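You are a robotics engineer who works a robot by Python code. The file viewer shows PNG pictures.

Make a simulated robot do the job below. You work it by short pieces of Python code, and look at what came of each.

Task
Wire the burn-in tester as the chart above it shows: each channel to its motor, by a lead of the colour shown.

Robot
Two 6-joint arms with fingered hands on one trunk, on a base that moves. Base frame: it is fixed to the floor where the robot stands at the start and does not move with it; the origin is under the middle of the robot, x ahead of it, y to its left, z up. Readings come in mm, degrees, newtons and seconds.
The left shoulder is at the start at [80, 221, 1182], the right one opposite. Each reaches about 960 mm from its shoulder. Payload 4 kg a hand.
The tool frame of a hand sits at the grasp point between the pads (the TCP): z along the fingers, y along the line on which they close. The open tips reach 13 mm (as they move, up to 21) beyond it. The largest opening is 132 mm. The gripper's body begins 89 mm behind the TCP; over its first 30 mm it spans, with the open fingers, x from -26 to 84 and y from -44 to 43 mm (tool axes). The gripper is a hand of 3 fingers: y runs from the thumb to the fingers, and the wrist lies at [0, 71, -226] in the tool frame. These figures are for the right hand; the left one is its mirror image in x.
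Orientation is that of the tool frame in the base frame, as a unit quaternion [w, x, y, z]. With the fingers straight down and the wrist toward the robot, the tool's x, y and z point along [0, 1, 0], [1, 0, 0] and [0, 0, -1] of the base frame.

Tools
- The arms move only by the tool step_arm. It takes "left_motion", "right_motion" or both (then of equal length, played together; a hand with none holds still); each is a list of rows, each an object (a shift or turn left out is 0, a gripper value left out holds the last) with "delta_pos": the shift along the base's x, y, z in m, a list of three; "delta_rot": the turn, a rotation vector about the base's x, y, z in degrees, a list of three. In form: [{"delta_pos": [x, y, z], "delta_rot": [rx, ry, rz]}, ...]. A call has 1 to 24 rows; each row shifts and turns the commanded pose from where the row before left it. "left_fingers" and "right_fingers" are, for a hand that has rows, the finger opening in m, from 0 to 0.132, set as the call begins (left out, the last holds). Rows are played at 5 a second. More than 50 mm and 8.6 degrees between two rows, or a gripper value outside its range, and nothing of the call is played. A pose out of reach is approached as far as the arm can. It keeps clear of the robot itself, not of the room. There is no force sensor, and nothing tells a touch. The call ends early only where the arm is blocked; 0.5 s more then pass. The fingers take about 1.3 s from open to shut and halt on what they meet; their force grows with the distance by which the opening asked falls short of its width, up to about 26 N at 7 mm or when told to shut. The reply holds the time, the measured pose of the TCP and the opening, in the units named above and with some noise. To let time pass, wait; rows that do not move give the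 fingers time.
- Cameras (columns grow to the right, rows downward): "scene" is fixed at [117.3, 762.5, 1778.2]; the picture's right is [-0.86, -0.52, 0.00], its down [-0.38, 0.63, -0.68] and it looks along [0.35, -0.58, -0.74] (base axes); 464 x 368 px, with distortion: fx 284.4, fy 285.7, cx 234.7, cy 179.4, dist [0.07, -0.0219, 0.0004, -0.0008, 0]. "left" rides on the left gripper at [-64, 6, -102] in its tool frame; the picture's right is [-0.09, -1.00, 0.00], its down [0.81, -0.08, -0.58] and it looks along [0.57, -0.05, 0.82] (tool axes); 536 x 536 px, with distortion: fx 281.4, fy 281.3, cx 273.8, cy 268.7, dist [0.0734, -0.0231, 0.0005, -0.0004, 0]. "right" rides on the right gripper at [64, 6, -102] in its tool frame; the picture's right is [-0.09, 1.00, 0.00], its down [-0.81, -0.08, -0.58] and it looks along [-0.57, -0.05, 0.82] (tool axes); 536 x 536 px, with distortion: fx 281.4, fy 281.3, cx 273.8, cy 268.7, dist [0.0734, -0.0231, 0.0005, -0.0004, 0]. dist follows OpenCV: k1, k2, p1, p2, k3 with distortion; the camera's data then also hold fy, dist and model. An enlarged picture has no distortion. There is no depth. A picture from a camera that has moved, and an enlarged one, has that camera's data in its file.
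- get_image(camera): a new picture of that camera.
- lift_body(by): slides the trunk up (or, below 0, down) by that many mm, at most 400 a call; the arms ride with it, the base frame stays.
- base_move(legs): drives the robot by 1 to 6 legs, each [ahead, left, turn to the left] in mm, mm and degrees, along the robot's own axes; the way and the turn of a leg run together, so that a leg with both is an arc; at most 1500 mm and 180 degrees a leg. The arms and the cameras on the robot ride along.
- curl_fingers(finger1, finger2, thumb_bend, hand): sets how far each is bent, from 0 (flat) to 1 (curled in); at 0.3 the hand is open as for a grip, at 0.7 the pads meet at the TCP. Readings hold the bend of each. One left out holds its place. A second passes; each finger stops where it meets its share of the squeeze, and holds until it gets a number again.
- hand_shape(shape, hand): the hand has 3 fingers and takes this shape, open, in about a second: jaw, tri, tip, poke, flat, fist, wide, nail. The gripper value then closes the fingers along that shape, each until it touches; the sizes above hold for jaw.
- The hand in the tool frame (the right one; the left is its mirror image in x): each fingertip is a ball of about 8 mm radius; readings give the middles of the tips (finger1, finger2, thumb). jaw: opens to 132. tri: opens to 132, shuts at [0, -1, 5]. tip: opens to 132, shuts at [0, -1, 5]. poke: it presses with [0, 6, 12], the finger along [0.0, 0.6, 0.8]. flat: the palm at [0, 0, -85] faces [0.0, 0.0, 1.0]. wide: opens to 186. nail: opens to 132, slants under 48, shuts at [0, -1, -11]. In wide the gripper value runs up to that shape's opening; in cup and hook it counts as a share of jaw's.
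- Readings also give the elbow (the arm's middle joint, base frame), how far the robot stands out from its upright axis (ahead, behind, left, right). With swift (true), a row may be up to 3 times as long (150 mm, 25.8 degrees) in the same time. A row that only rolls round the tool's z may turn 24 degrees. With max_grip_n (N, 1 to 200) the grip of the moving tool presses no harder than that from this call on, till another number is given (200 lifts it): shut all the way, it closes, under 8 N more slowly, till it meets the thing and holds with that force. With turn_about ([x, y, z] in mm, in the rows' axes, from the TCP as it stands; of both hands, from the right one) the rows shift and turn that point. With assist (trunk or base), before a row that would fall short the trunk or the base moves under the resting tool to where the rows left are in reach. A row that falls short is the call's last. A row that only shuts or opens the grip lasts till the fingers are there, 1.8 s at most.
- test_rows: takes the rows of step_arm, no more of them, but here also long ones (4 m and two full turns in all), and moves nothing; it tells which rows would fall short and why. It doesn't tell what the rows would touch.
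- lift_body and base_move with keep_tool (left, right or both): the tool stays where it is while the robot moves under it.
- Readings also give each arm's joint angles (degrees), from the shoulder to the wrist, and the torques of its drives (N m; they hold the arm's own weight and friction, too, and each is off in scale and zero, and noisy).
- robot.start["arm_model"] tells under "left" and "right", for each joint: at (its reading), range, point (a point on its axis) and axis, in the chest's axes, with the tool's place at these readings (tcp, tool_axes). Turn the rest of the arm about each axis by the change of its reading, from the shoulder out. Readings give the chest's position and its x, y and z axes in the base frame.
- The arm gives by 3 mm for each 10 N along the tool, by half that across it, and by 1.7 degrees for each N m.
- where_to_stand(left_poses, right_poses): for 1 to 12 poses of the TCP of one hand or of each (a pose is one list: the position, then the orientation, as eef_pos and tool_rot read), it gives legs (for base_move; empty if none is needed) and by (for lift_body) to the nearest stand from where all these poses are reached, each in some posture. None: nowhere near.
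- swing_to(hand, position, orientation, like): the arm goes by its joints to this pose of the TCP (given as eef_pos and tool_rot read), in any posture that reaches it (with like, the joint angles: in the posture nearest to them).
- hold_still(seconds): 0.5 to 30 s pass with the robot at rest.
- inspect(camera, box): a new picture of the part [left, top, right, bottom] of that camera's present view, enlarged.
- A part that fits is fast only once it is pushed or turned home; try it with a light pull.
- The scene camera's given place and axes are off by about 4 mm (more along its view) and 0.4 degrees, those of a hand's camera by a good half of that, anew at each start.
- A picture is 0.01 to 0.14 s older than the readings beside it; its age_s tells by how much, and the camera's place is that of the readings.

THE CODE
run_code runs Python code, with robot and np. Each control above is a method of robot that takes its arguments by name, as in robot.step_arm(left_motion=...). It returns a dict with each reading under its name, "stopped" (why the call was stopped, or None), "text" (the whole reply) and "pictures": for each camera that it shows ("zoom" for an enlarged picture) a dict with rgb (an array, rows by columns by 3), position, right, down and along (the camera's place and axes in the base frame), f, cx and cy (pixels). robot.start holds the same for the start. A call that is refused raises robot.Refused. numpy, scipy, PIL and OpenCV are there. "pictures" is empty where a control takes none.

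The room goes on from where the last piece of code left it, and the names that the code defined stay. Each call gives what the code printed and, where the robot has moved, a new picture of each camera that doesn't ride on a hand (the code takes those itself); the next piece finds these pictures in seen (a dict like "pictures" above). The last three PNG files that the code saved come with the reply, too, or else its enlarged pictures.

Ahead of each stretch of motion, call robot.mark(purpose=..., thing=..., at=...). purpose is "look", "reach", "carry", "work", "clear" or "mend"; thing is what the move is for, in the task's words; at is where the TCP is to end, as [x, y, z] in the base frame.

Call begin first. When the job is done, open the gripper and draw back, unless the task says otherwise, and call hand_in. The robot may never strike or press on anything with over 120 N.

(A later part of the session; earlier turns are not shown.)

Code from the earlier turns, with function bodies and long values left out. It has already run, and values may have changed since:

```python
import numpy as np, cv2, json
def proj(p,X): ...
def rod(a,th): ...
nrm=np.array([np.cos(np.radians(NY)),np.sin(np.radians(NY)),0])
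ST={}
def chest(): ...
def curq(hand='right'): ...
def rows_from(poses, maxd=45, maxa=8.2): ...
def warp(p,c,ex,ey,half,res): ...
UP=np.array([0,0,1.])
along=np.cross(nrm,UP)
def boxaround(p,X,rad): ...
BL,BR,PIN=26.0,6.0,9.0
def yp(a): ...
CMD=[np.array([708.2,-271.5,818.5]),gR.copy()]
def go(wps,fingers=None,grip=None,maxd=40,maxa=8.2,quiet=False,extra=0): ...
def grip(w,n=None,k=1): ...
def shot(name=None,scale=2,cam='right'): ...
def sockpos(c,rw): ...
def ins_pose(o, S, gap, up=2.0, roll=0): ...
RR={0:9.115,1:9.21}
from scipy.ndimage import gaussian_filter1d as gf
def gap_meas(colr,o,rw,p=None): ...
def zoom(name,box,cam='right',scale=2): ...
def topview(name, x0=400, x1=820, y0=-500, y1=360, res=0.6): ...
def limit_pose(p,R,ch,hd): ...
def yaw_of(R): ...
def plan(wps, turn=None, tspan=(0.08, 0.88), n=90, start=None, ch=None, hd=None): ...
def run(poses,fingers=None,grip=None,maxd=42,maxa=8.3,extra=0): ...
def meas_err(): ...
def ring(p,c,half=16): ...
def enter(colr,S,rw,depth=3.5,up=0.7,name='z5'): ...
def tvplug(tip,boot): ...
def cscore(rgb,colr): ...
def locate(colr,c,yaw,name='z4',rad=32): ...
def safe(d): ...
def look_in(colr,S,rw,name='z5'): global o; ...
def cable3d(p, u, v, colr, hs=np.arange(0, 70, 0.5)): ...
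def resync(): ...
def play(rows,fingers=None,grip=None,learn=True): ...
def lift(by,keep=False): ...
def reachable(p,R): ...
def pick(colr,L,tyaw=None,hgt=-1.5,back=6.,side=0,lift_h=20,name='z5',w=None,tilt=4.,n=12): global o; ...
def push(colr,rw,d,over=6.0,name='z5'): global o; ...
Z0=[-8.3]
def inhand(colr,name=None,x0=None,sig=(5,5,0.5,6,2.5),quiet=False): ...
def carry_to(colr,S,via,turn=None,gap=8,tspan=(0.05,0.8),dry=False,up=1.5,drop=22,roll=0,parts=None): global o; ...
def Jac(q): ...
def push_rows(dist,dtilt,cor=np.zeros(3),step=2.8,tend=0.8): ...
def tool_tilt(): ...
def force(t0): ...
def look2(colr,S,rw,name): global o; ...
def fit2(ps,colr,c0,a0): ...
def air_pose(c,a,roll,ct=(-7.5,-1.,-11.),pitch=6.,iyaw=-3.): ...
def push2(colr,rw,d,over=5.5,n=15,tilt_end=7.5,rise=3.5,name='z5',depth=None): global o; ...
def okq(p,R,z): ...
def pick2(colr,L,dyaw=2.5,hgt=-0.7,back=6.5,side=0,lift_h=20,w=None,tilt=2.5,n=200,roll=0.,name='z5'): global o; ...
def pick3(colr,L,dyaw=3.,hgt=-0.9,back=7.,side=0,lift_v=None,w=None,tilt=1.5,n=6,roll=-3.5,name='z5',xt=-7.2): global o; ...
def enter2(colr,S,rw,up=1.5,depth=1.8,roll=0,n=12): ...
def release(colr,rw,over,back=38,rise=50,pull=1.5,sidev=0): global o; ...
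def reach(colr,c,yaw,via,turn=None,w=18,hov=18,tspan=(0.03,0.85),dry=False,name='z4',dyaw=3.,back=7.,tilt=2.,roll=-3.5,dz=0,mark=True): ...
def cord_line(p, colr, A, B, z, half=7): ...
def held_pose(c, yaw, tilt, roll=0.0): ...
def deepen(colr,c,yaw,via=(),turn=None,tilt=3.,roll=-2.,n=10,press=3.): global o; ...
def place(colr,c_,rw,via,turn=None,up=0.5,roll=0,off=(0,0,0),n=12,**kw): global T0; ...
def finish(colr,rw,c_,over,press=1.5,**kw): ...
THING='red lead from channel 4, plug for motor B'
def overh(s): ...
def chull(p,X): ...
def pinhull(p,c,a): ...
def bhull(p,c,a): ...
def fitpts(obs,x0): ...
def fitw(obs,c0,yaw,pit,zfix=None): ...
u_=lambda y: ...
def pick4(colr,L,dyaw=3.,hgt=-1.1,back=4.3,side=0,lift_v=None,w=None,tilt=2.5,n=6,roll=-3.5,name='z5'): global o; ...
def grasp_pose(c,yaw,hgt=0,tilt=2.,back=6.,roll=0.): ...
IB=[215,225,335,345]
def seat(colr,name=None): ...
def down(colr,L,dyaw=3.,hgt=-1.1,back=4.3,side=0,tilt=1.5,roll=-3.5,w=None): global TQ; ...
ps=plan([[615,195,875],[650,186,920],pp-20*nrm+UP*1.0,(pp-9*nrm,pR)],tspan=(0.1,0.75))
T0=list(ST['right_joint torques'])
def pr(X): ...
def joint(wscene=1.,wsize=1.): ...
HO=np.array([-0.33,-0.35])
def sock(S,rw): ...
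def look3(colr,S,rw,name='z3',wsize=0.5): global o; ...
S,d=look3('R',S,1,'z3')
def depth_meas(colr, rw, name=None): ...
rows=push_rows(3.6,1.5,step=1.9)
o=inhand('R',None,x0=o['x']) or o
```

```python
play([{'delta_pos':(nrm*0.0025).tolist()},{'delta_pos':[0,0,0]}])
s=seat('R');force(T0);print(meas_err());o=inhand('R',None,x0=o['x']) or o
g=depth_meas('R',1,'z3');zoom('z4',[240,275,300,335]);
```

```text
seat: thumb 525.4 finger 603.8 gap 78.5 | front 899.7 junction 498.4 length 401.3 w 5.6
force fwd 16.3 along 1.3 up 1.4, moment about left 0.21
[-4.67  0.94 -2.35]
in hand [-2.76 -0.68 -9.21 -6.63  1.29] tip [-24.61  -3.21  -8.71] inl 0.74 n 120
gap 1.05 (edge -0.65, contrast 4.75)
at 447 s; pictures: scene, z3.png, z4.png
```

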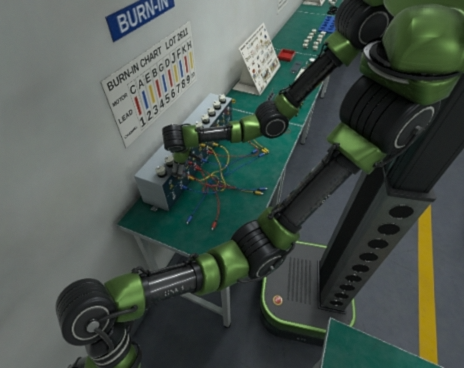

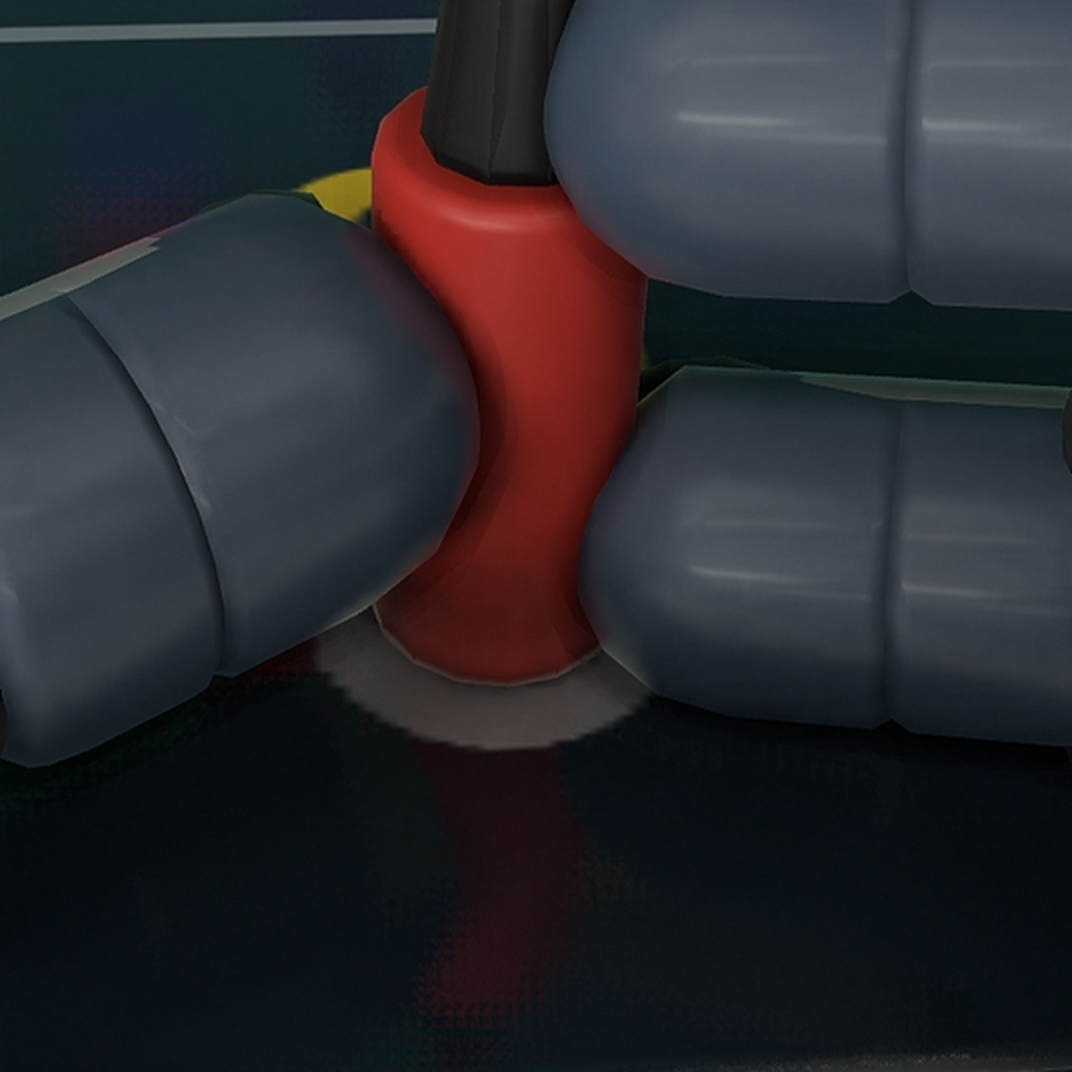

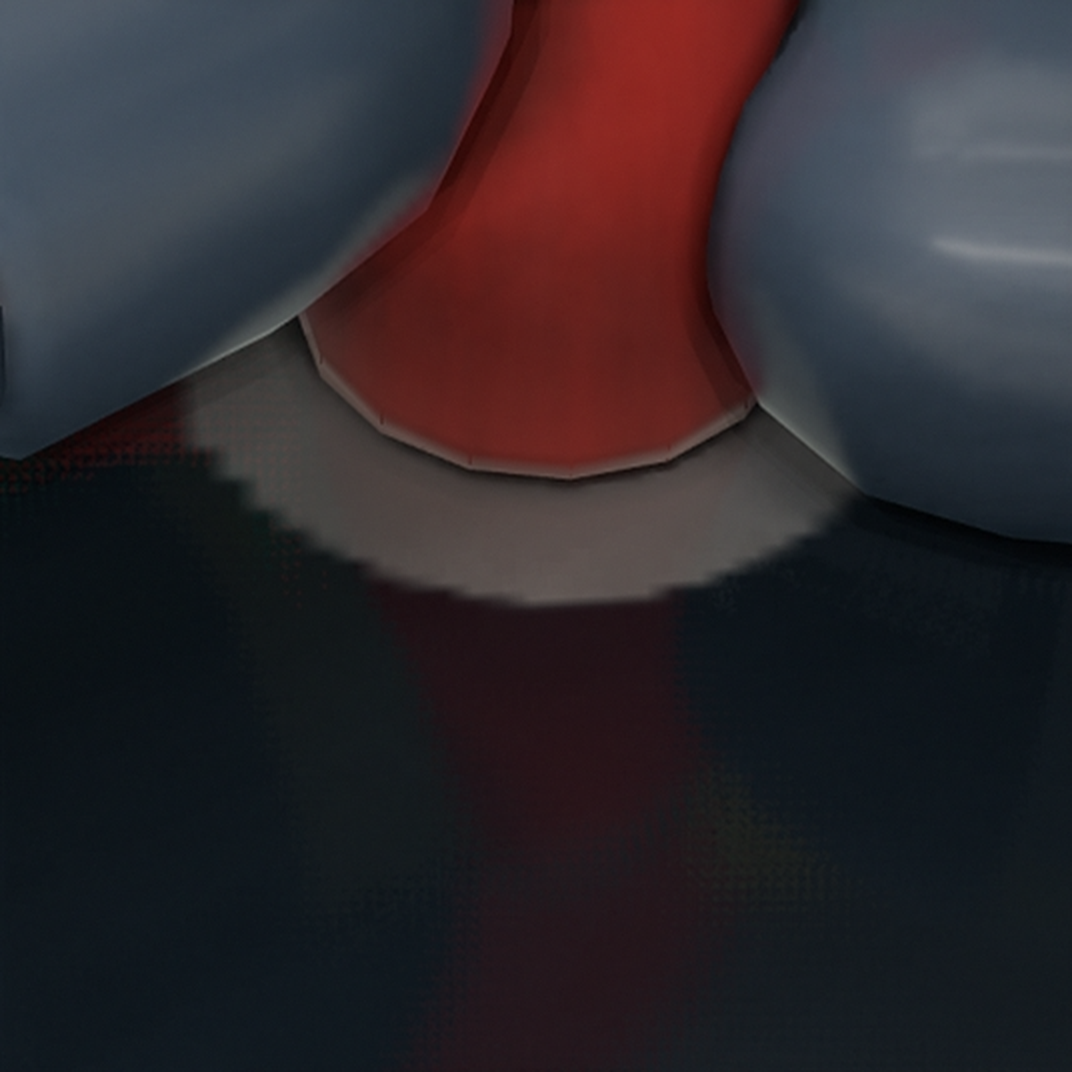

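```python
def release2(colr,rw,c_,g0,back=35,rise=36,sidev=0,pull=1.3,top=True):
    global o
    lag=float(np.clip(-meas_err()@nrm+0.7,2.5,7.5))
    go([(CMD[0]-(lag+pull)*nrm,CMD[1])],maxd=4,quiet=True);force(T0)
    o=inhand(colr,None,x0=o['x'],quiet=True) or o;g=depth_meas(colr,rw)
    if g>g0+0.6: zoom('z5',IB);raise RuntimeError('came loose?')
    end=CMD[0]-back*nrm+rise*UP+sidev*along;ch,hd=chest()
    l1=limit_pose(CMD[0]-4*nrm+20*UP,CMD[1],ch,hd);l2=limit_pose(end,l1[1],ch,hd)
    robot.mark(purpose='clear',thing=THING,at=end.tolist())
    play([{'delta_pos':[0,0,0]}],21,200)
    go([l1[:2],l2[:2]],maxd=22)
    b=shot('z1');zoom('z5',boxaround(b,sockpos(c_,rw)-nrm*15,30))
    if top: topview('top',res=0.55)
release2('R',1,2,g)
```

```text
force fwd 0.9 along 2.8 up 3.9, moment about left -0.90
gap 0.95 (edge -0.50, contrast 5.00)
t 450.2 cmd [688.75 180.43 964.28] meas-cmd [ 0.65  0.27 -1.28] [ 0.01 -0.42  0.63] w 21.0
at 450 s; pictures: scene, z1.png, z5.png, top.png
```

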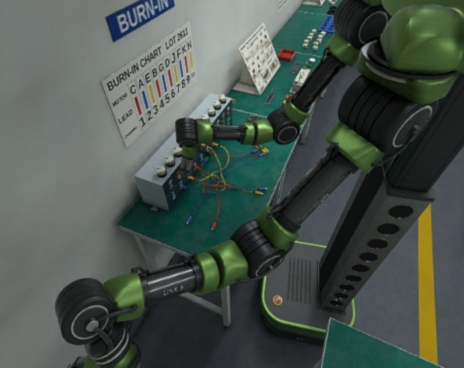

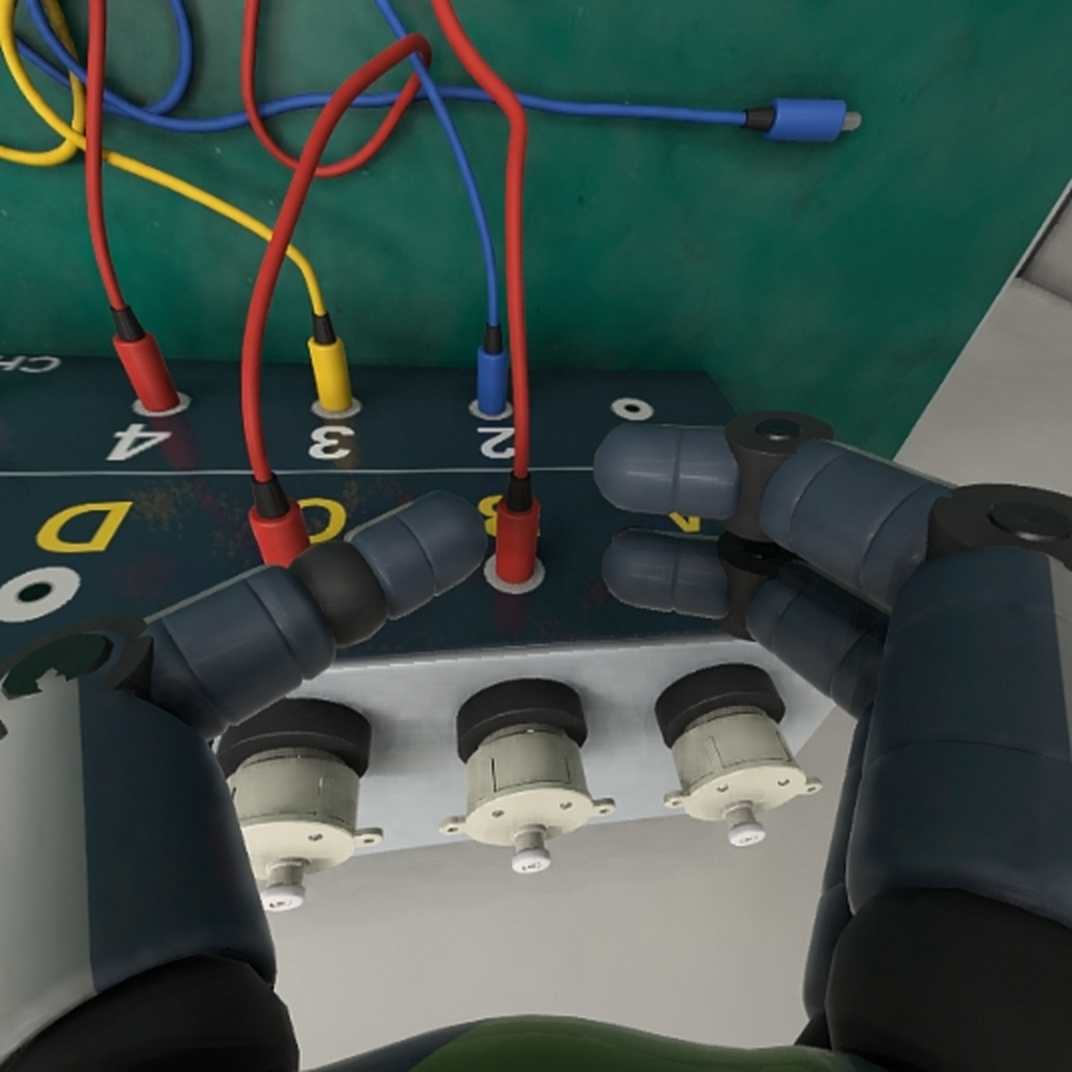

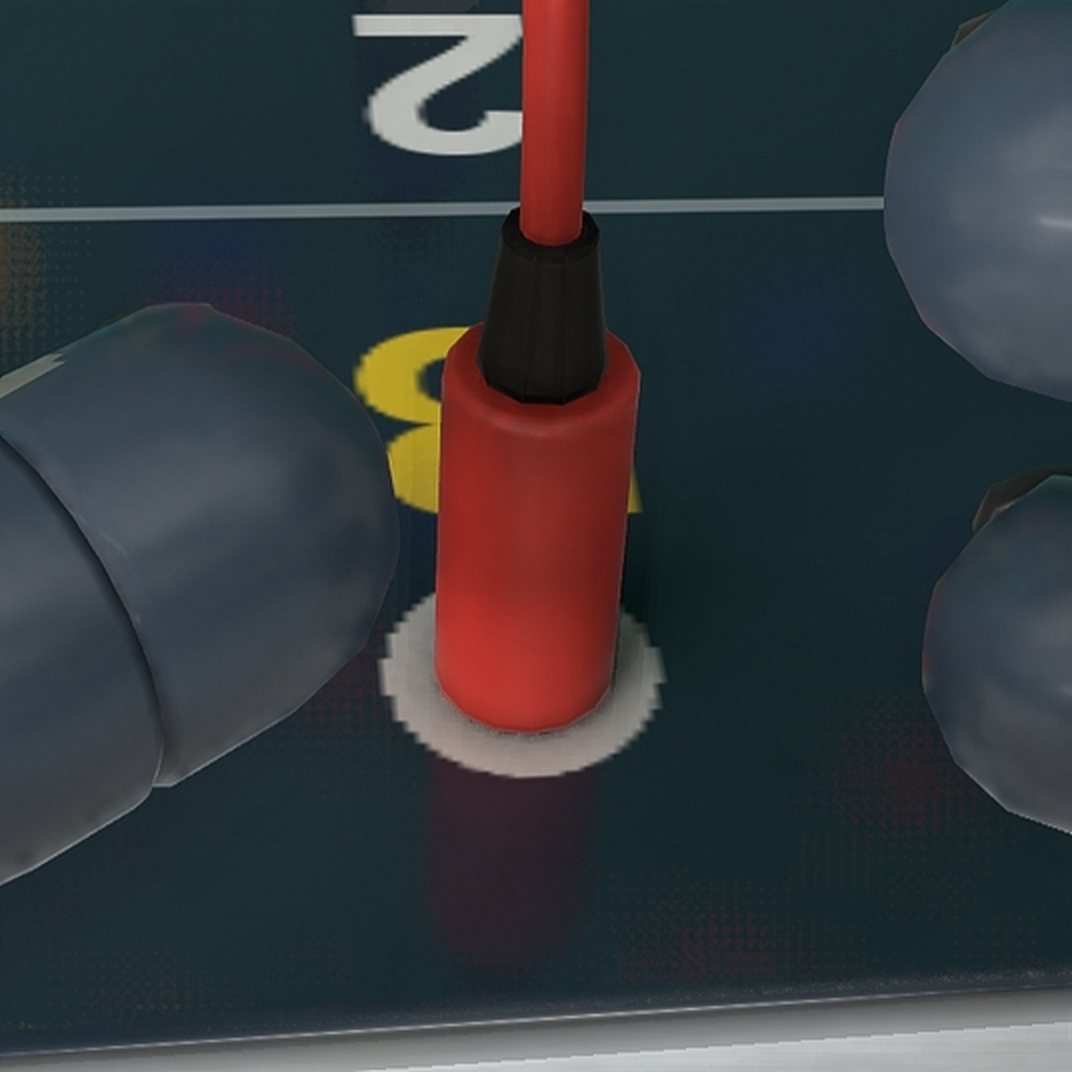

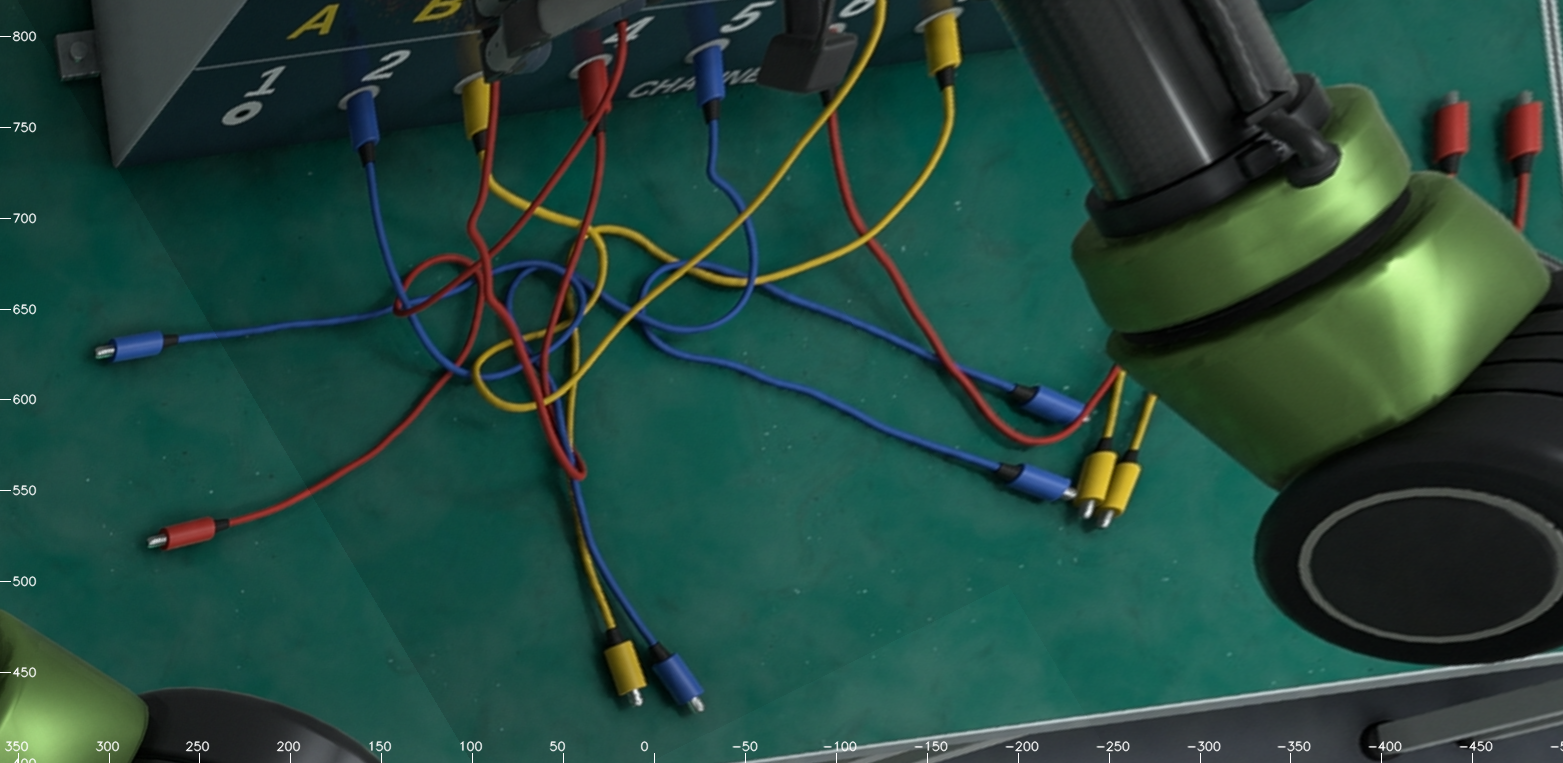

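```python
RR[0]=9.235
def hole_off(S,rw):
    global HO
    b=shot();p=zoom(None,boxaround(b,S,22));r_=ring(p,S)
    if r_ is None: return
    im,gx,gy=warp(p,r_[0],along,-UP,(6,6),0.05);w=im.astype(float).min(2);rr_=np.hypot(gx[None,:],gy[:,None])
    thr=(np.median(w[rr_<2.3])+np.median(w[(rr_>4.8)&(gy[:,None]<0)]))/2
    m=cv2.morphologyEx((w<thr).astype(np.uint8),cv2.MORPH_OPEN,cv2.getStructuringElement(cv2.MORPH_ELLIPSE,(15,15)))
    cs=cv2.findContours(m,cv2.RETR_EXTERNAL,cv2.CHAIN_APPROX_NONE)[0]
    if not cs: HO=np.zeros(2);return
    cn=max(cs,key=len);q=np.c_[gx[cn[:,0,0]],-gy[cn[:,0,1]]];q=q[q[:,1]>-1.2]
    for it in range(4):
        sol=np.linalg.lstsq(np.c_[2*q,np.ones(len(q))],(q**2).sum(1),rcond=None)[0];r0=np.sqrt(sol[2]+sol[:2]@sol[:2]);q=q[np.abs(np.linalg.norm(q-sol[:2],axis=1)-r0)<(0.6,0.4,0.25,0.25)[it]]
    ok=2.9<r0<4.2 and np.hypot(*sol[:2])<0.9;HO=sol[:2] if ok else np.zeros(2);print('hole offset',sol[:2].round(2),'r %.2f ring %.2f'%(r0,r_[1]),ok)
def pick5(colr,L,lift_v=None,name='z5',**kw):
    global o
    zz=down(colr,L,**kw);assert zz<800,'not down'
    grip(0,200);seat(colr,'z3')
    lv=UP*14 if lift_v is None else np.array(lift_v)
    robot.mark(purpose='carry',thing=THING,at=(CMD[0]+lv).tolist())
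    go([(CMD[0]+UP*5,CMD[1]),(CMD[0]+lv,CMD[1])],maxd=6,quiet=True);s=seat(colr)
    Z0[0]=-9.0;o=inhand(colr,name,x0=[-3.5,-1,-9,-6,0]);return o
def carry2(colr,c_,rw,via,turn=None,up=2.,roll=0,off=(0,0,0),gap=7,tspan=(0.05,0.8),drop=2,maxd=30,dry=False):
    global S,T0,o,ROLL,UPP
    S=sockpos(c_,rw)+off[0]*nrm+off[1]*along+off[2]*UP;ROLL,UPP=roll,up
    pp,pR=ins_pose(o,S,gap,up=up,roll=roll);assert reachable(pp+nrm*(gap+15),pR),'socket out of reach'
    ps=plan(list(via)+[pp-22*nrm+UP*drop,(pp-9*nrm,pR)],turn=turn,tspan=tspan);assert ps is not None
    if dry: return ps
    robot.mark(purpose='carry',thing=THING,at=pp.tolist())
    rows=rows_from([tuple(CMD)]+ps,maxd,8.3)+[{'delta_pos':(nrm*d/1000).tolist()} for d in (5.5,3.5,0)]
    k=int(np.ceil(len(rows)/24));cuts=np.linspace(0,len(rows),k+1).astype(int)
    for i,(a,b) in enumerate(zip(cuts[:-1],cuts[1:])):
        r=play(rows[a:b])
        if b<len(rows):
            o2=inhand(colr,x0=o['x'])
            if o2 is None or o2['inl']<0.4: shot('r2');raise RuntimeError('lost on the way')
    print('t %.1f rows %d'%(r['time'],len(rows)),CMD[0],'err',meas_err(),curq().round(0))
    T0=list(ST['right_joint torques']);seat(colr);hole_off(S,rw);S,d=look3(colr,S,rw,'z2',wsize=1.0);return d
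def enter3(colr,rw,d):
    global S
    robot.mark(purpose='work',thing=THING,at=ins_pose(o,S,-9,roll=ROLL)[0].tolist())
    lat=d-nrm*(d@nrm);k=np.clip(0.45*np.abs([d@along,d[2]]),0,0.55)*np.sign([d@along,d[2]])   # corrections overshoot a little
    go([ins_pose(o,S+k[0]*along+0.5*k[1]*UP,2.0,up=UPP,roll=ROLL)],maxd=3,extra=1,quiet=True)
    S,d=look3(colr,S,rw,'z3');assert abs(d@along)<1.8 and abs(d[2])<1.8,'off'
    cor=-0.6*(d@along)*along-0.7*(d[2]-0.2)*UP
    go([(CMD[0]+cor+nrm*max(0.3,-d@nrm-0.8),CMD[1]),(CMD[0]+cor+nrm*(-d@nrm+2.6)+UP*0.2,CMD[1])],maxd=2.5,extra=1,quiet=True)
    s=seat(colr);force(T0);zoom('z4',[240,275,300,335]);return s
def push3(colr,rw,dist=11.5,tilt_end=None,rise=1.9):
    global o
    tilt_end=tilt_end or (4.7 if rw else 8.3)
    o=inhand(colr,None,x0=o['x'],quiet=True) or o
    rows=push_rows(dist,max(0,tilt_end-tool_tilt()),step=2.4);k=len(rows);wts=np.array([1.0 if i<k-2 else 0.4 for i in range(k)]);wts/=wts.sum()
    for r_,w_ in zip(rows,wts): r_['delta_pos'][2]+=rise*w_/1000
    play(rows+[{'delta_pos':[0,0,0]}]);print('lag %.1f'%(-meas_err()@nrm));force(T0);seat(colr)
    o=inhand(colr,None,x0=o['x']) or o;return depth_meas(colr,rw,'z5')
THING='red lead from motor C, plug for channel 1'
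c,yaw=tvplug((148,542),(230,523));print(c,yaw)
ch0,hd0=chest()
gp,gR=grasp_pose(c,yaw+3,-1,1.5,4,roll=-3.5)
for z in (1370,1385,1400,1420): print(z,okq(gp,gR,z),[okq(*ins_pose(o,sockpos(1,0),g_,up=u_p,roll=r_),z) for g_,u_p in ((7,2),(-14,8)) for r_ in (5,9)])
print(ch0)
```

```text
[527.01 256.54 805.5 ] 103.04563706294853
1370  90/ -70  [' 47/-104 ', ' 52/-104 ', ' 46/-100 ', ' 52/ -99 ']
1385  87/ -68  [' 43/-102 ', ' 49/-101 ', ' 42/ -97 ', ' 48/ -97 ']
1400  85/ -66  [' 39/ -99 ', ' 45/ -98 ', ' 37/ -94!', ' 44/ -94 ']
1420  81/ -63  [' 31/ -94!', ' 39/ -94 ', ' 28/ -89!', ' 38/ -90!']
[ 121.6    4.6 1474.6]
at 450 s; pictures: none, as the robot has not moved
```

```python
L=reach('R',c,yaw,[[640,215,975],[560,245,945]],dyaw=3.,tilt=2.,back=4.,dz=-98)
shot('z1');
```

```text
plan: turn 90, margin 5 jump 1, most lean 12, end off 0.0, clearance 26, lowest 915 [ -45.    8.   92.  -33.  -71. -127.]
t 453.1 rows 12 cmd [528.24 253.03 913.2 ] meas-cmd [-1.34  3.37 -1.  ] [0.5  0.08 0.83] w 18.4 [ -46.    8.   92.  -32.  -70. -127.]
lift: chest [  1.   -0.7 -95.3] tcp [  0.3  -0.4 -96.9]
err [-1.08  4.11  0.13]
lying [524.86 256.53 805.41] yaw 103.5 dr 0.13 inl 0.76 n 207 in tool [-3.96  2.87  9.78]
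[-1.08  4.11  0.13]
at 455 s; pictures: scene, z4.png, z1.png
```

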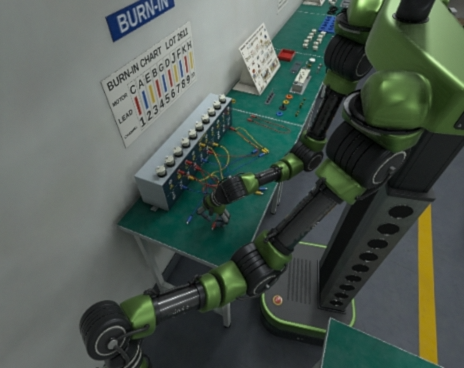

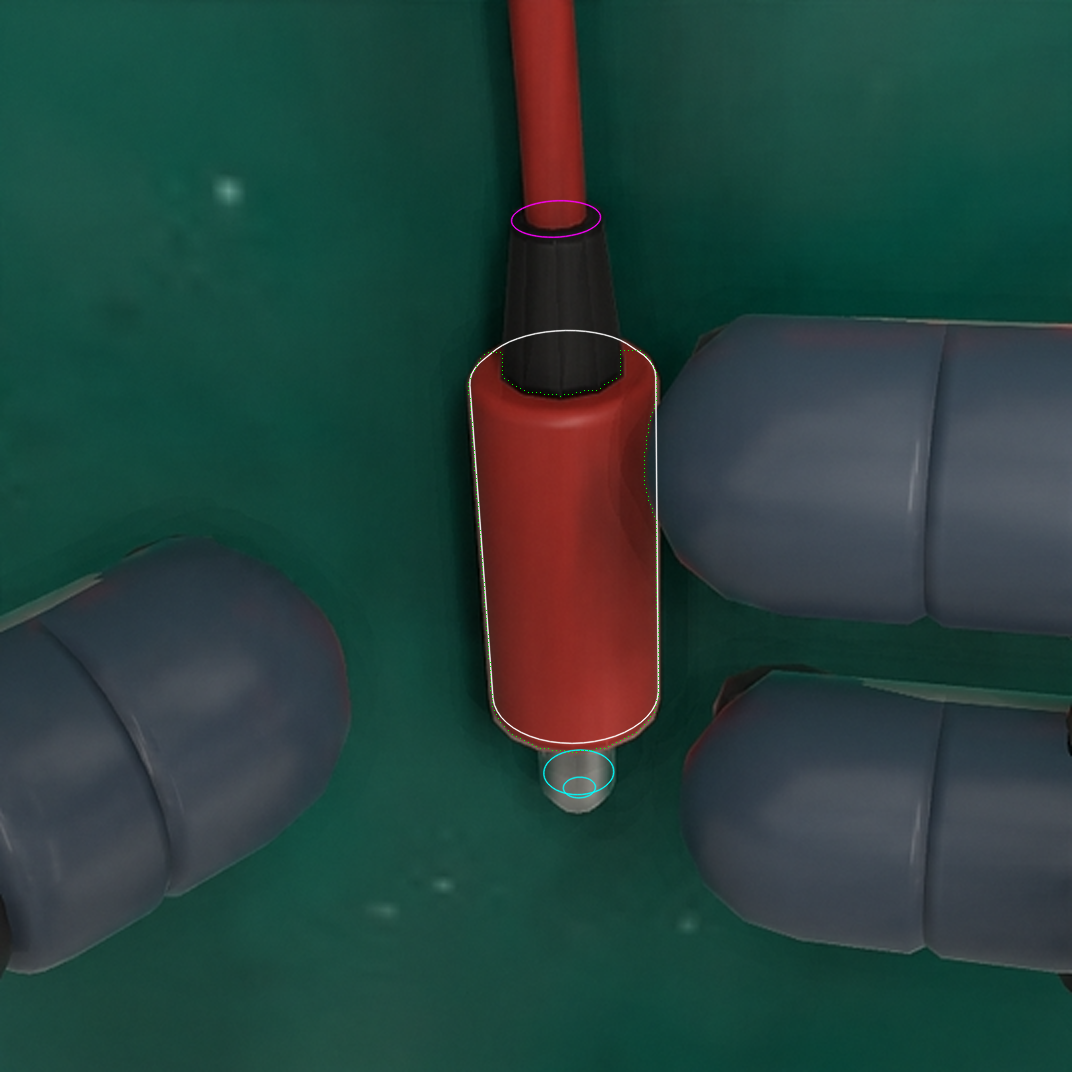

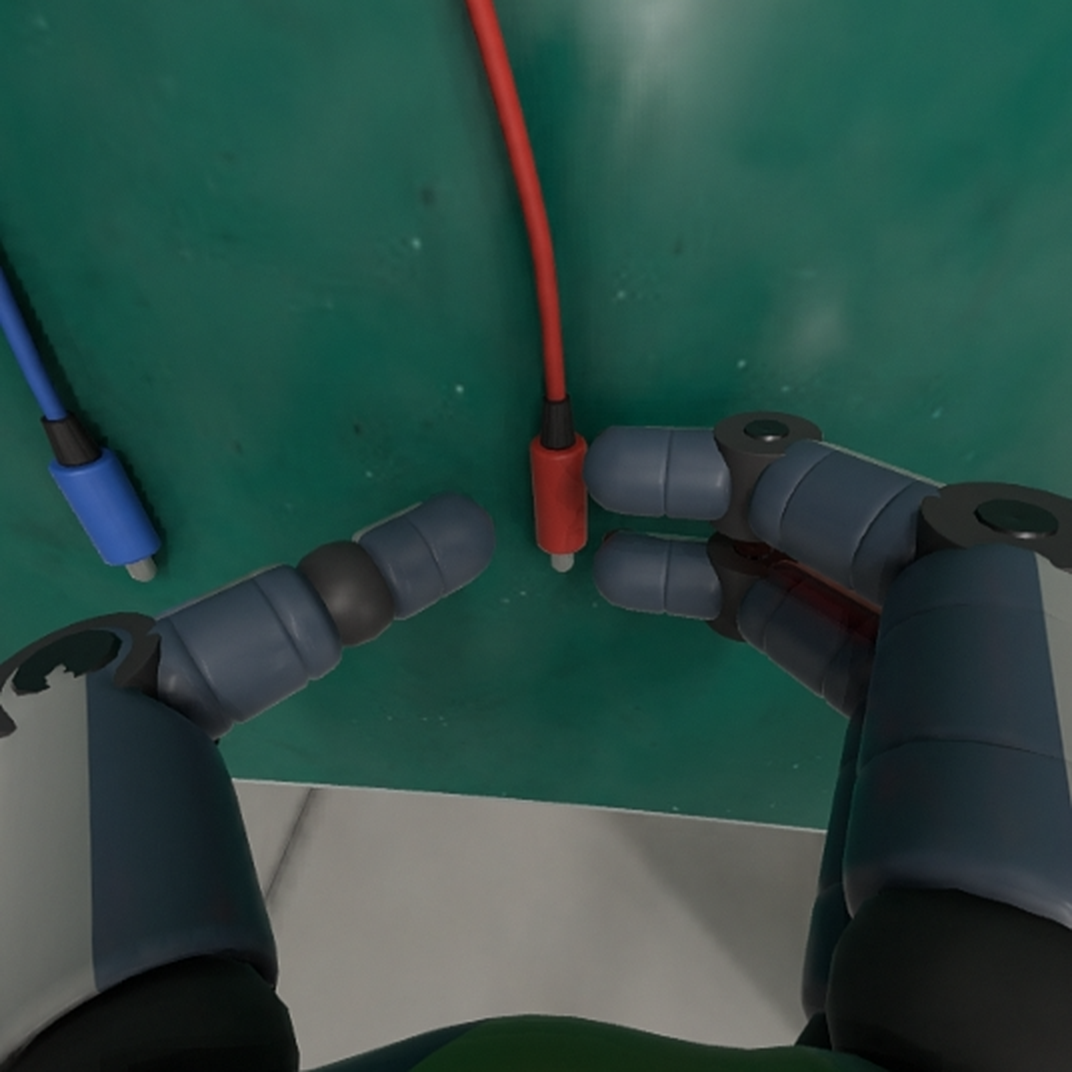

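```python
pick5('R',L,back=4.2,tilt=2.);print(ST['right_fingertips'])
```

```text
shift [0.1 0.9 0. ] err [-0.45  2.67 -0.07]
down: z 797.0 [-0.79  3.03  0.93]
force fwd 0.7 along -3.3 up -3.4, moment about left -0.09
t 457.1 w 7.5 [[12.6, 10.3, -10.5], [-12.3, 11.1, -10.5], [-0.6, -14.2, -11.3]] meas-cmd [-0.81  2.97  1.6 ]
seat: thumb 457.9 finger 613.9 gap 156.0 | front 912.4 junction 516.7 length 395.8 w 7.5
seat: thumb 523.4 finger 613.9 gap 90.6 | front 932.8 junction 523.8 length 409.0 w 7.5
in hand [-5.08 -0.55 -9.14 -5.98 -1.56] tip [-26.95  -2.84  -9.74] inl 0.64 n 104
[[12.4, 11.5, -11.5], [-12.4, 10.0, -12.3], [-0.8, -10.3, -14.9]]
at 458 s; pictures: scene, z3.png, z5.png
```

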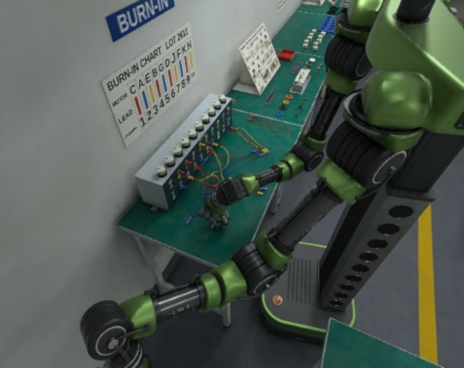

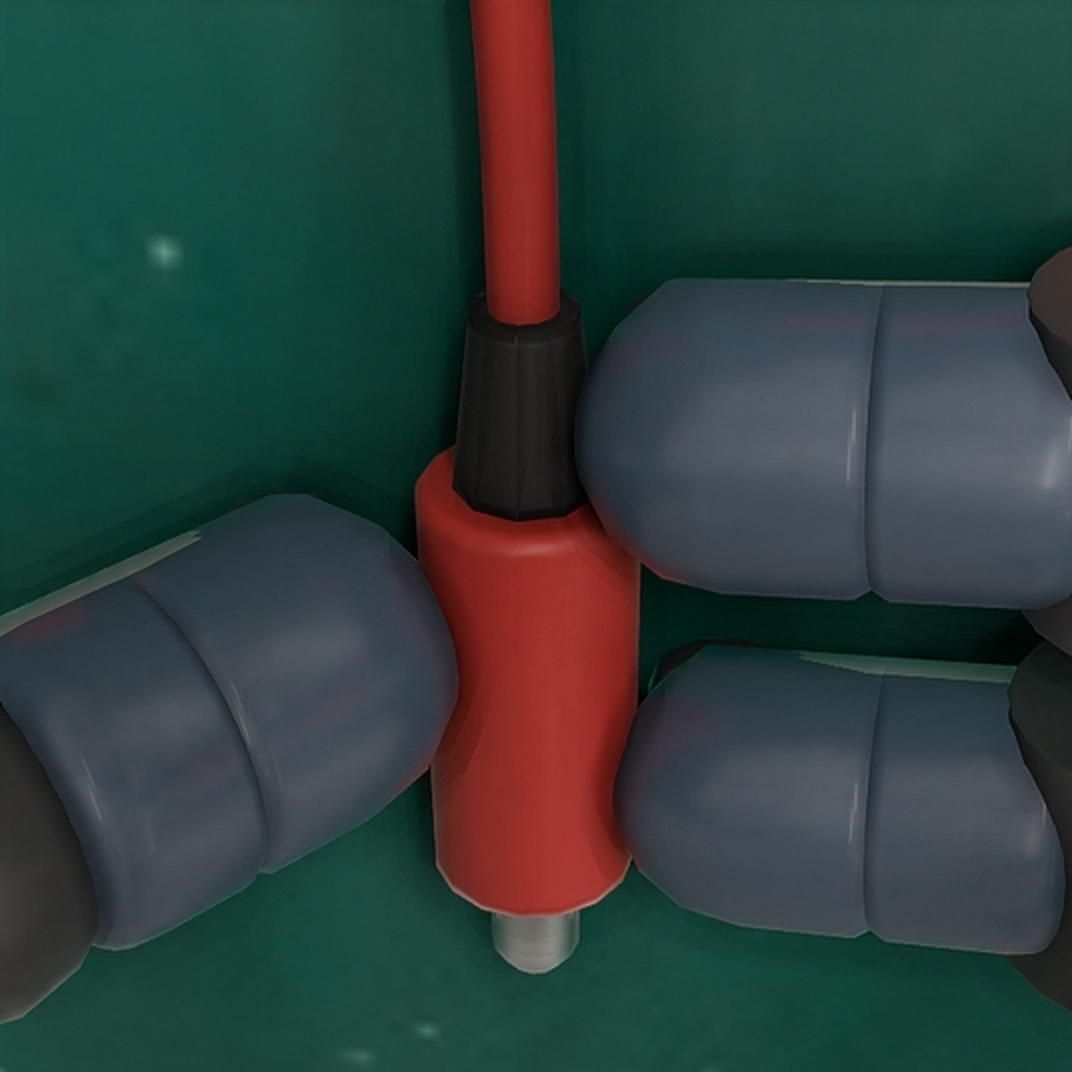

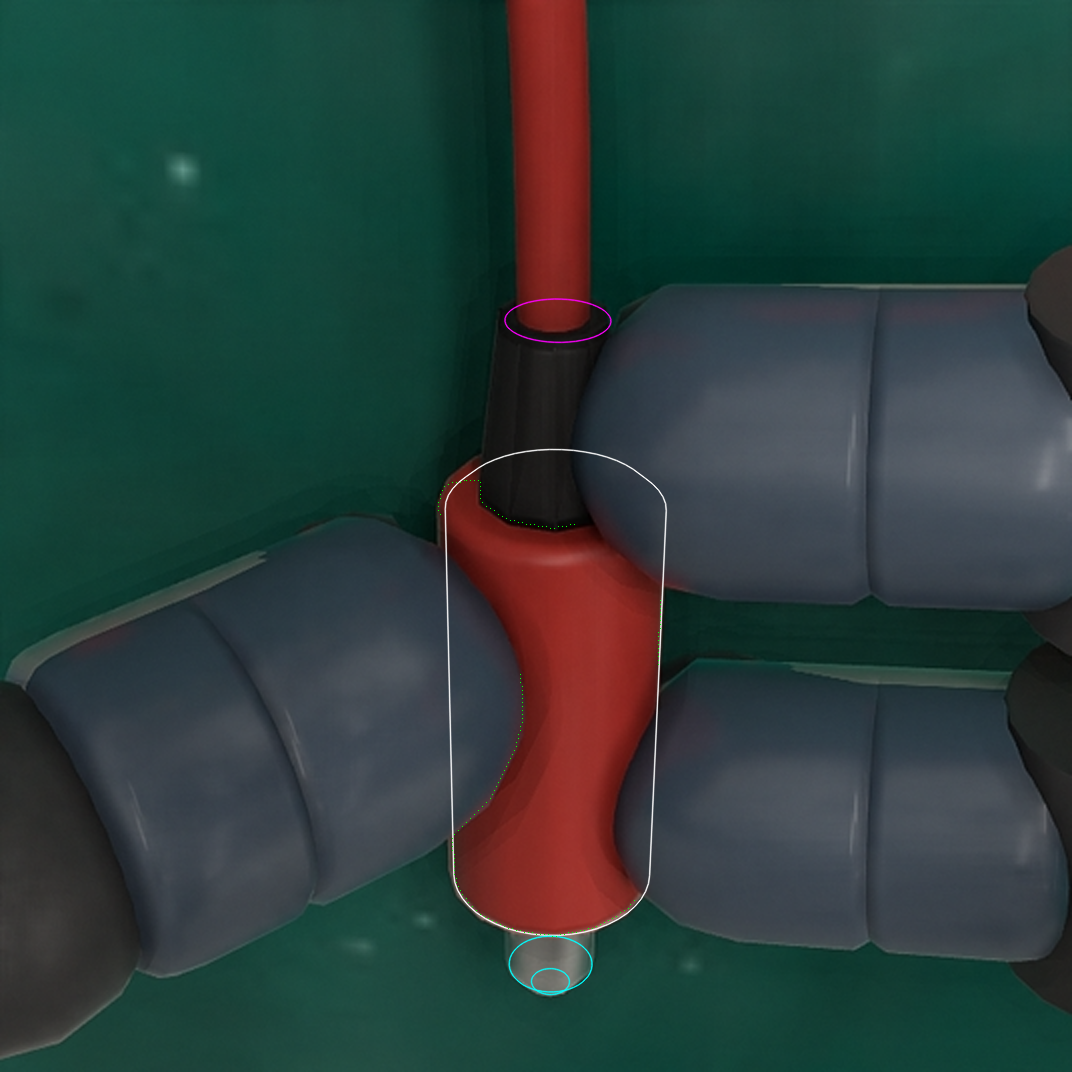

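```python
import inspect as _i
topview('top',res=0.55); shot('r1')
print(CMD, o['x'])
```

```text
[array([526.31, 253.73, 810.1 ]), array([[ 0.29, -0.96,  0.05],
       [-0.96, -0.28,  0.05],
       [-0.03, -0.06, -1.  ]])] [-5.08 -0.55 -9.14 -5.98 -1.56]
at 458 s; pictures: top.png, r1.png
```

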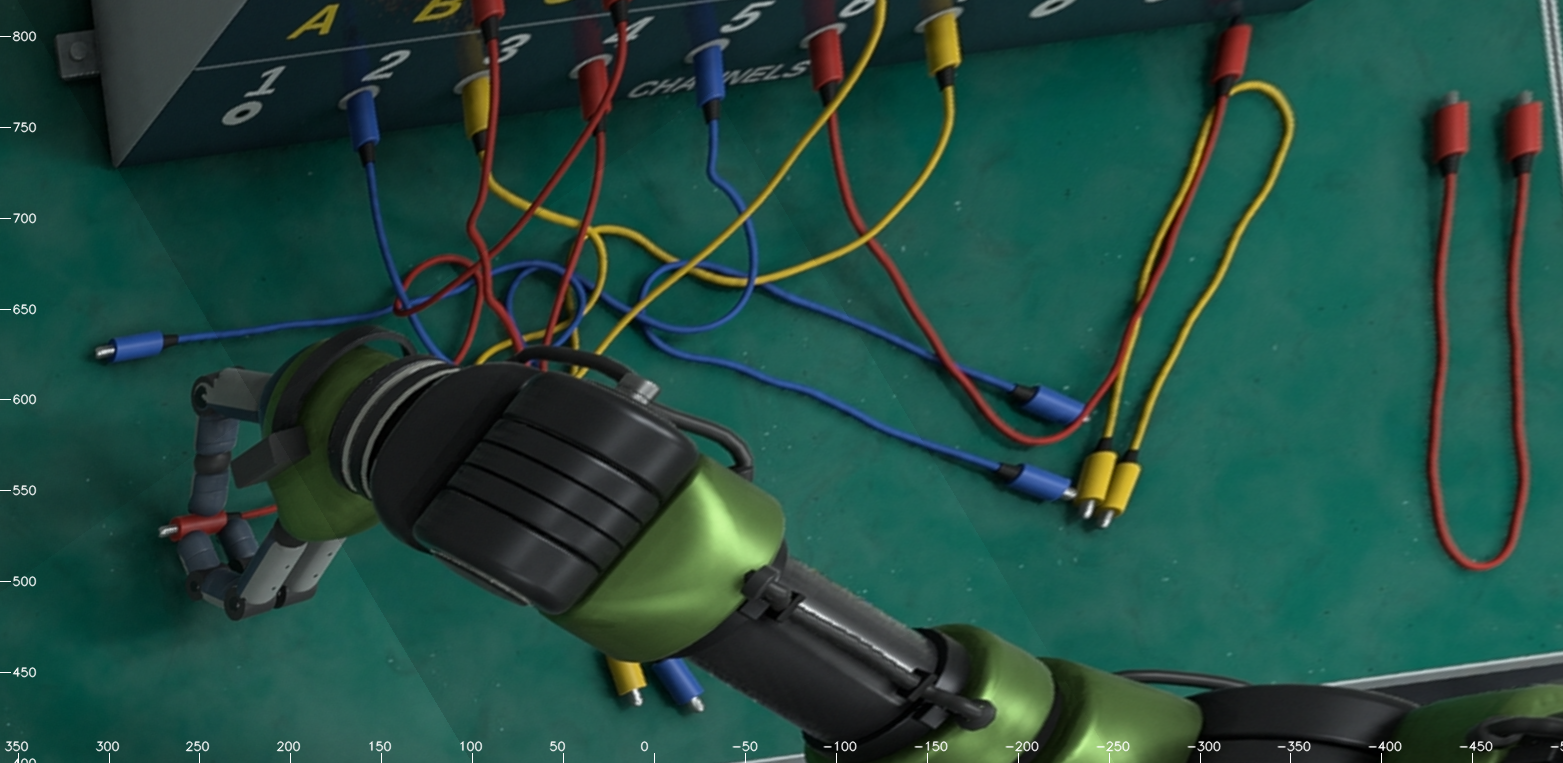

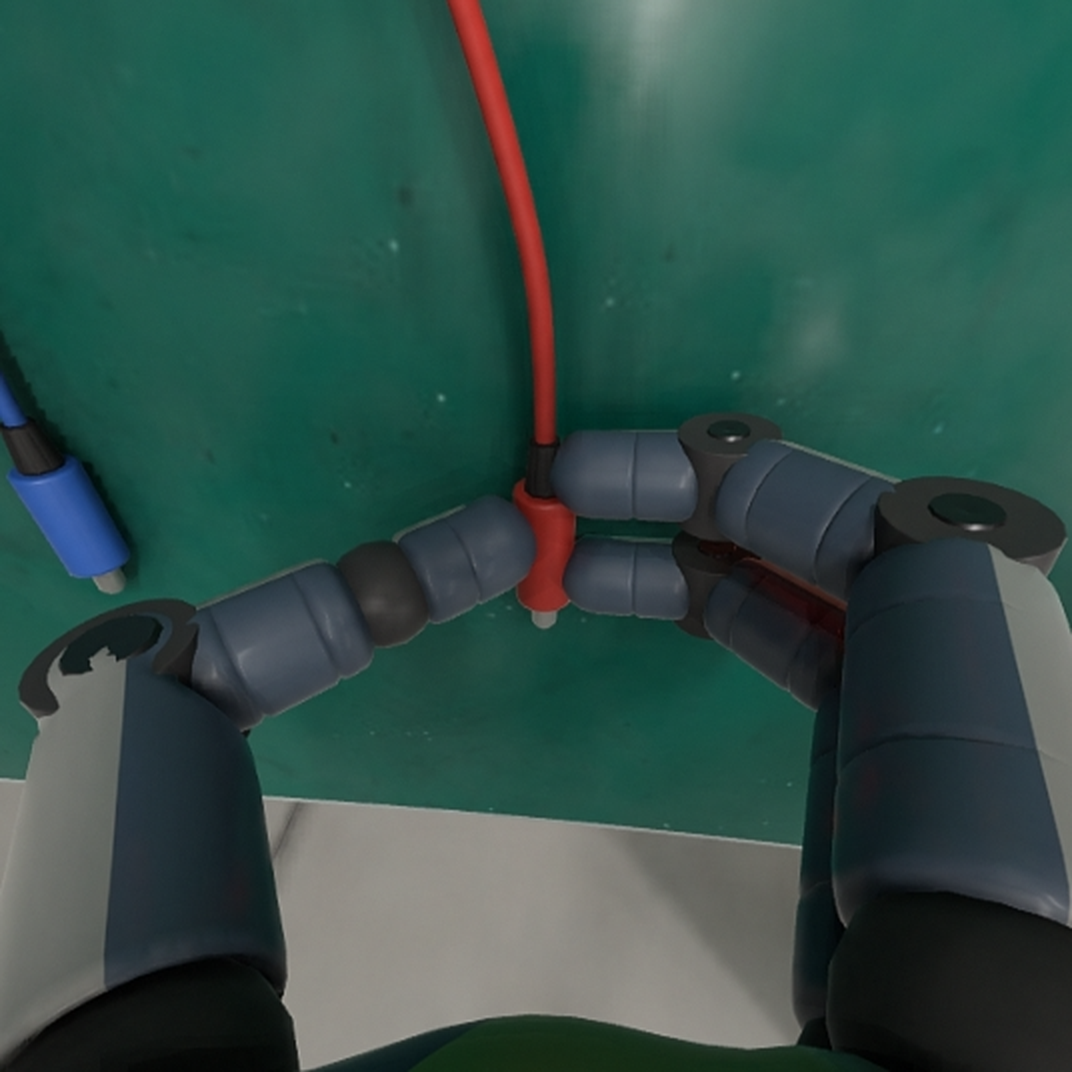

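```python
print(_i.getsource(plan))
print(THING, sockpos(1,0), yp(CMD[1]@o['at']))
ps=carry2('R',1,0,[np.array([570,250,850.]),np.array([640,243,850.])],turn=-93,up=2.5,roll=5.5,off=(-1.5,0,1),dry=True)
for p,R in ps[::3]: print(p.round(0), np.round(yp(R@o['at']),1))
```

```text
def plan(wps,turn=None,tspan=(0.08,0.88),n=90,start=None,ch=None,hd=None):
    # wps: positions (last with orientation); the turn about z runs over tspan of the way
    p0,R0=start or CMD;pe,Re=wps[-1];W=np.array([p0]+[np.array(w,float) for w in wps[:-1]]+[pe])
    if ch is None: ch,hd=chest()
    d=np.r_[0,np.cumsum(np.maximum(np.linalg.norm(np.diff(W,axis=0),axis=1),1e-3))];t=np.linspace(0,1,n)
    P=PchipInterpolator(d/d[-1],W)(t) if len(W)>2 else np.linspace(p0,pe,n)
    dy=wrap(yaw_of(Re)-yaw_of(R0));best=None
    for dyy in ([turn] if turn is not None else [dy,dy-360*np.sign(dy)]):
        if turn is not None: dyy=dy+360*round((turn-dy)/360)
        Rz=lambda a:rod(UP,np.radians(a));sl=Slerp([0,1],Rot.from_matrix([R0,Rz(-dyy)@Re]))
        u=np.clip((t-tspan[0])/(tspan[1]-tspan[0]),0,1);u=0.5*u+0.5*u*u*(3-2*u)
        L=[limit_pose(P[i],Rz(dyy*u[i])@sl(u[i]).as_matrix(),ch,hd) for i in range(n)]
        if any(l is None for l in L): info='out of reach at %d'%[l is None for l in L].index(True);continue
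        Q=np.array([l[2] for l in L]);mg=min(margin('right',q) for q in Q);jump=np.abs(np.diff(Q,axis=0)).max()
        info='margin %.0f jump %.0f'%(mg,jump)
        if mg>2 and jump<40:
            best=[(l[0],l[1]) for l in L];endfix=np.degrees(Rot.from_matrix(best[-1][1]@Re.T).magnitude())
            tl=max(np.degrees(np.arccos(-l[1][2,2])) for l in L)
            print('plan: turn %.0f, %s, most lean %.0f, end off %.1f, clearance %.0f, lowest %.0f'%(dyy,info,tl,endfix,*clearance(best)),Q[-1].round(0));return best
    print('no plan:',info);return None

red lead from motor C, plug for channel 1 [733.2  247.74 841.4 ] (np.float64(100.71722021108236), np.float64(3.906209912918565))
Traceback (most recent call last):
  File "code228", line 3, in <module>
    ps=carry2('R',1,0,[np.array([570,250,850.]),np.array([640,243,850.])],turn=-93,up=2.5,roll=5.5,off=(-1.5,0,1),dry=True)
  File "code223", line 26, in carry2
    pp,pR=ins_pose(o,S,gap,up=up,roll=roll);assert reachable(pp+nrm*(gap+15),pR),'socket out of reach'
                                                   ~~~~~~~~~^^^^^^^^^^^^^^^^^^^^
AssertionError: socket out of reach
at 458 s; pictures: none, as the robot has not moved
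```

```python
ch0,hd0=chest();print(ch0,hd0)
S=sockpos(1,0)
for roll in (0,3,5.5):
  for up in (2.5,):
    pp,pR=ins_pose(o,S,-15,up=up,roll=roll)
    print(roll,up,pp.round(0),yaw_of(pR),[okq(pp,pR,z) for z in range(1260,1460,20)])
for up in (-2,0,2):
    pp,pR=ins_pose(o,S,-12,up=up,roll=5.5);print(up,np.degrees(np.arccos(-pR[2,2])),[okq(pp,pR,z) for z in range(1260,1460,20)])
print([okq(CMD[0],CMD[1],z) for z in range(1260,1460,20)])
```

```text
[ 121.     2.9 1379.6] 20.5
0 2.5 [721. 246. 831.] 13.57455178452821 [' 48/-118!', ' 45/-115!', ' 41/-112!', ' 36/-109!', ' 29/-104!', '   --   ', '   --   ', '   --   ', '   --   ', '   --   ']
3 2.5 [721. 247. 831.] 13.649439073012573 [' 52/-118!', ' 49/-115!', ' 46/-112!', ' 41/-109 ', ' 36/-105!', ' 29/-101!', '   --   ', '   --   ', '   --   ', '   --   ']
5.5 2.5 [721. 247. 831.] 13.69930427444761 [' 55/-117!', ' 52/-115!', ' 49/-112!', ' 45/-109 ', ' 41/-106 ', ' 35/-102!', ' 26/ -97!', '   --   ', '   --   ', '   --   ']
-2 6.413787020550488 [' 51/-119!', ' 48/-116!', ' 44/-113!', ' 40/-109 ', ' 34/-106!', ' 26/-100!', '   --   ', '   --   ', '   --   ', '   --   ']
0 5.559141445817288 [' 53/-118!', ' 50/-116!', ' 47/-113!', ' 43/-110 ', ' 38/-106 ', ' 31/-102!', ' 20/ -95!', '   --   ', '   --   ', '   --   ']
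2 5.352410915666104 [' 56/-118!', ' 53/-115!', ' 50/-113!', ' 46/-110 ', ' 41/-106 ', ' 36/-102!', ' 28/ -97!', '   --   ', '   --   ', '   --   ']
['106/ -86 ', '104/ -83 ', '101/ -81 ', ' 99/ -78 ', ' 96/ -75 ', ' 93/ -72 ', ' 90/ -70 ', ' 87/ -67 ', ' 83/ -64 ', ' 80/ -61 ']
at 458 s; pictures: none, as the robot has not moved
```

```python
pp,pR=ins_pose(o,sockpos(1,0),7,up=2.5,roll=5.5)
Rmid=rod(UP,np.radians(22))@pR
ps=plan([np.array([545,253,850.]),(np.array([610,247,885.]),Rmid)],turn=-70,tspan=(0.1,1.0))
robot.mark(purpose='carry',thing=THING,at=pp.tolist())
run(ps,maxd=30)
lift(-42)
seat('R');o2=inhand('R',None,x0=o['x'])
d=carry2('R',1,0,[],turn=-22,up=2.5,roll=5.5,off=(-1.5,0,1),drop=1);shot('r1')
```

```text
plan: turn -71, margin 5 jump 1, most lean 7, end off 3.4, clearance 76, lowest 812 [ -36.   26.   79.  -36. -110.  -81.]
t 460.7 rows 9 cmd [610. 247. 885.] meas-cmd [-1.2  2.9 -1.4] [ 0.18 -0.55  0.75] w 7.6 [ -37.   26.   80.  -36. -110.  -81.]
lift: chest [ -0.6   1.7 -45.6] tcp [  1.6  -0.6 -40. ]
err [0.74 3.   0.87]
seat: thumb 526.7 finger 611.9 gap 85.2 | front 993.6 junction 522.5 length 471.1 w 7.5
in hand [-4.93 -0.66 -9.16 -5.74 -1.61] tip [-26.81  -2.86  -9.78] inl 0.71 n 117
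plan: turn -24, margin 5 jump 1, most lean 12, end off 5.7, clearance 15, lowest 833 [ -29.   35.   63.  -32. -110.  -63.]
t 463.8 rows 7 [697.96 243.9  832.26] err [-1.64  3.   -0.17] [ -29.   36.   62.  -32. -109.  -63.]
seat: thumb 529.9 finger 611.9 gap 82.1 | front 929.2 junction 521.9 length 407.2 w 7.5
hole offset [ 0.06 -0.14] r 3.33 ring 9.21 True
hand [-4.84 -0.58 -9.14 -5.67 -1.21] | socket by size fwd 0.23 n 523 | tip rel socket: fwd -8.18 along -3.71 up 3.08 axis yaw/pitch 10.7 6.1
at 464 s; pictures: scene, z2.png, r1.png
```

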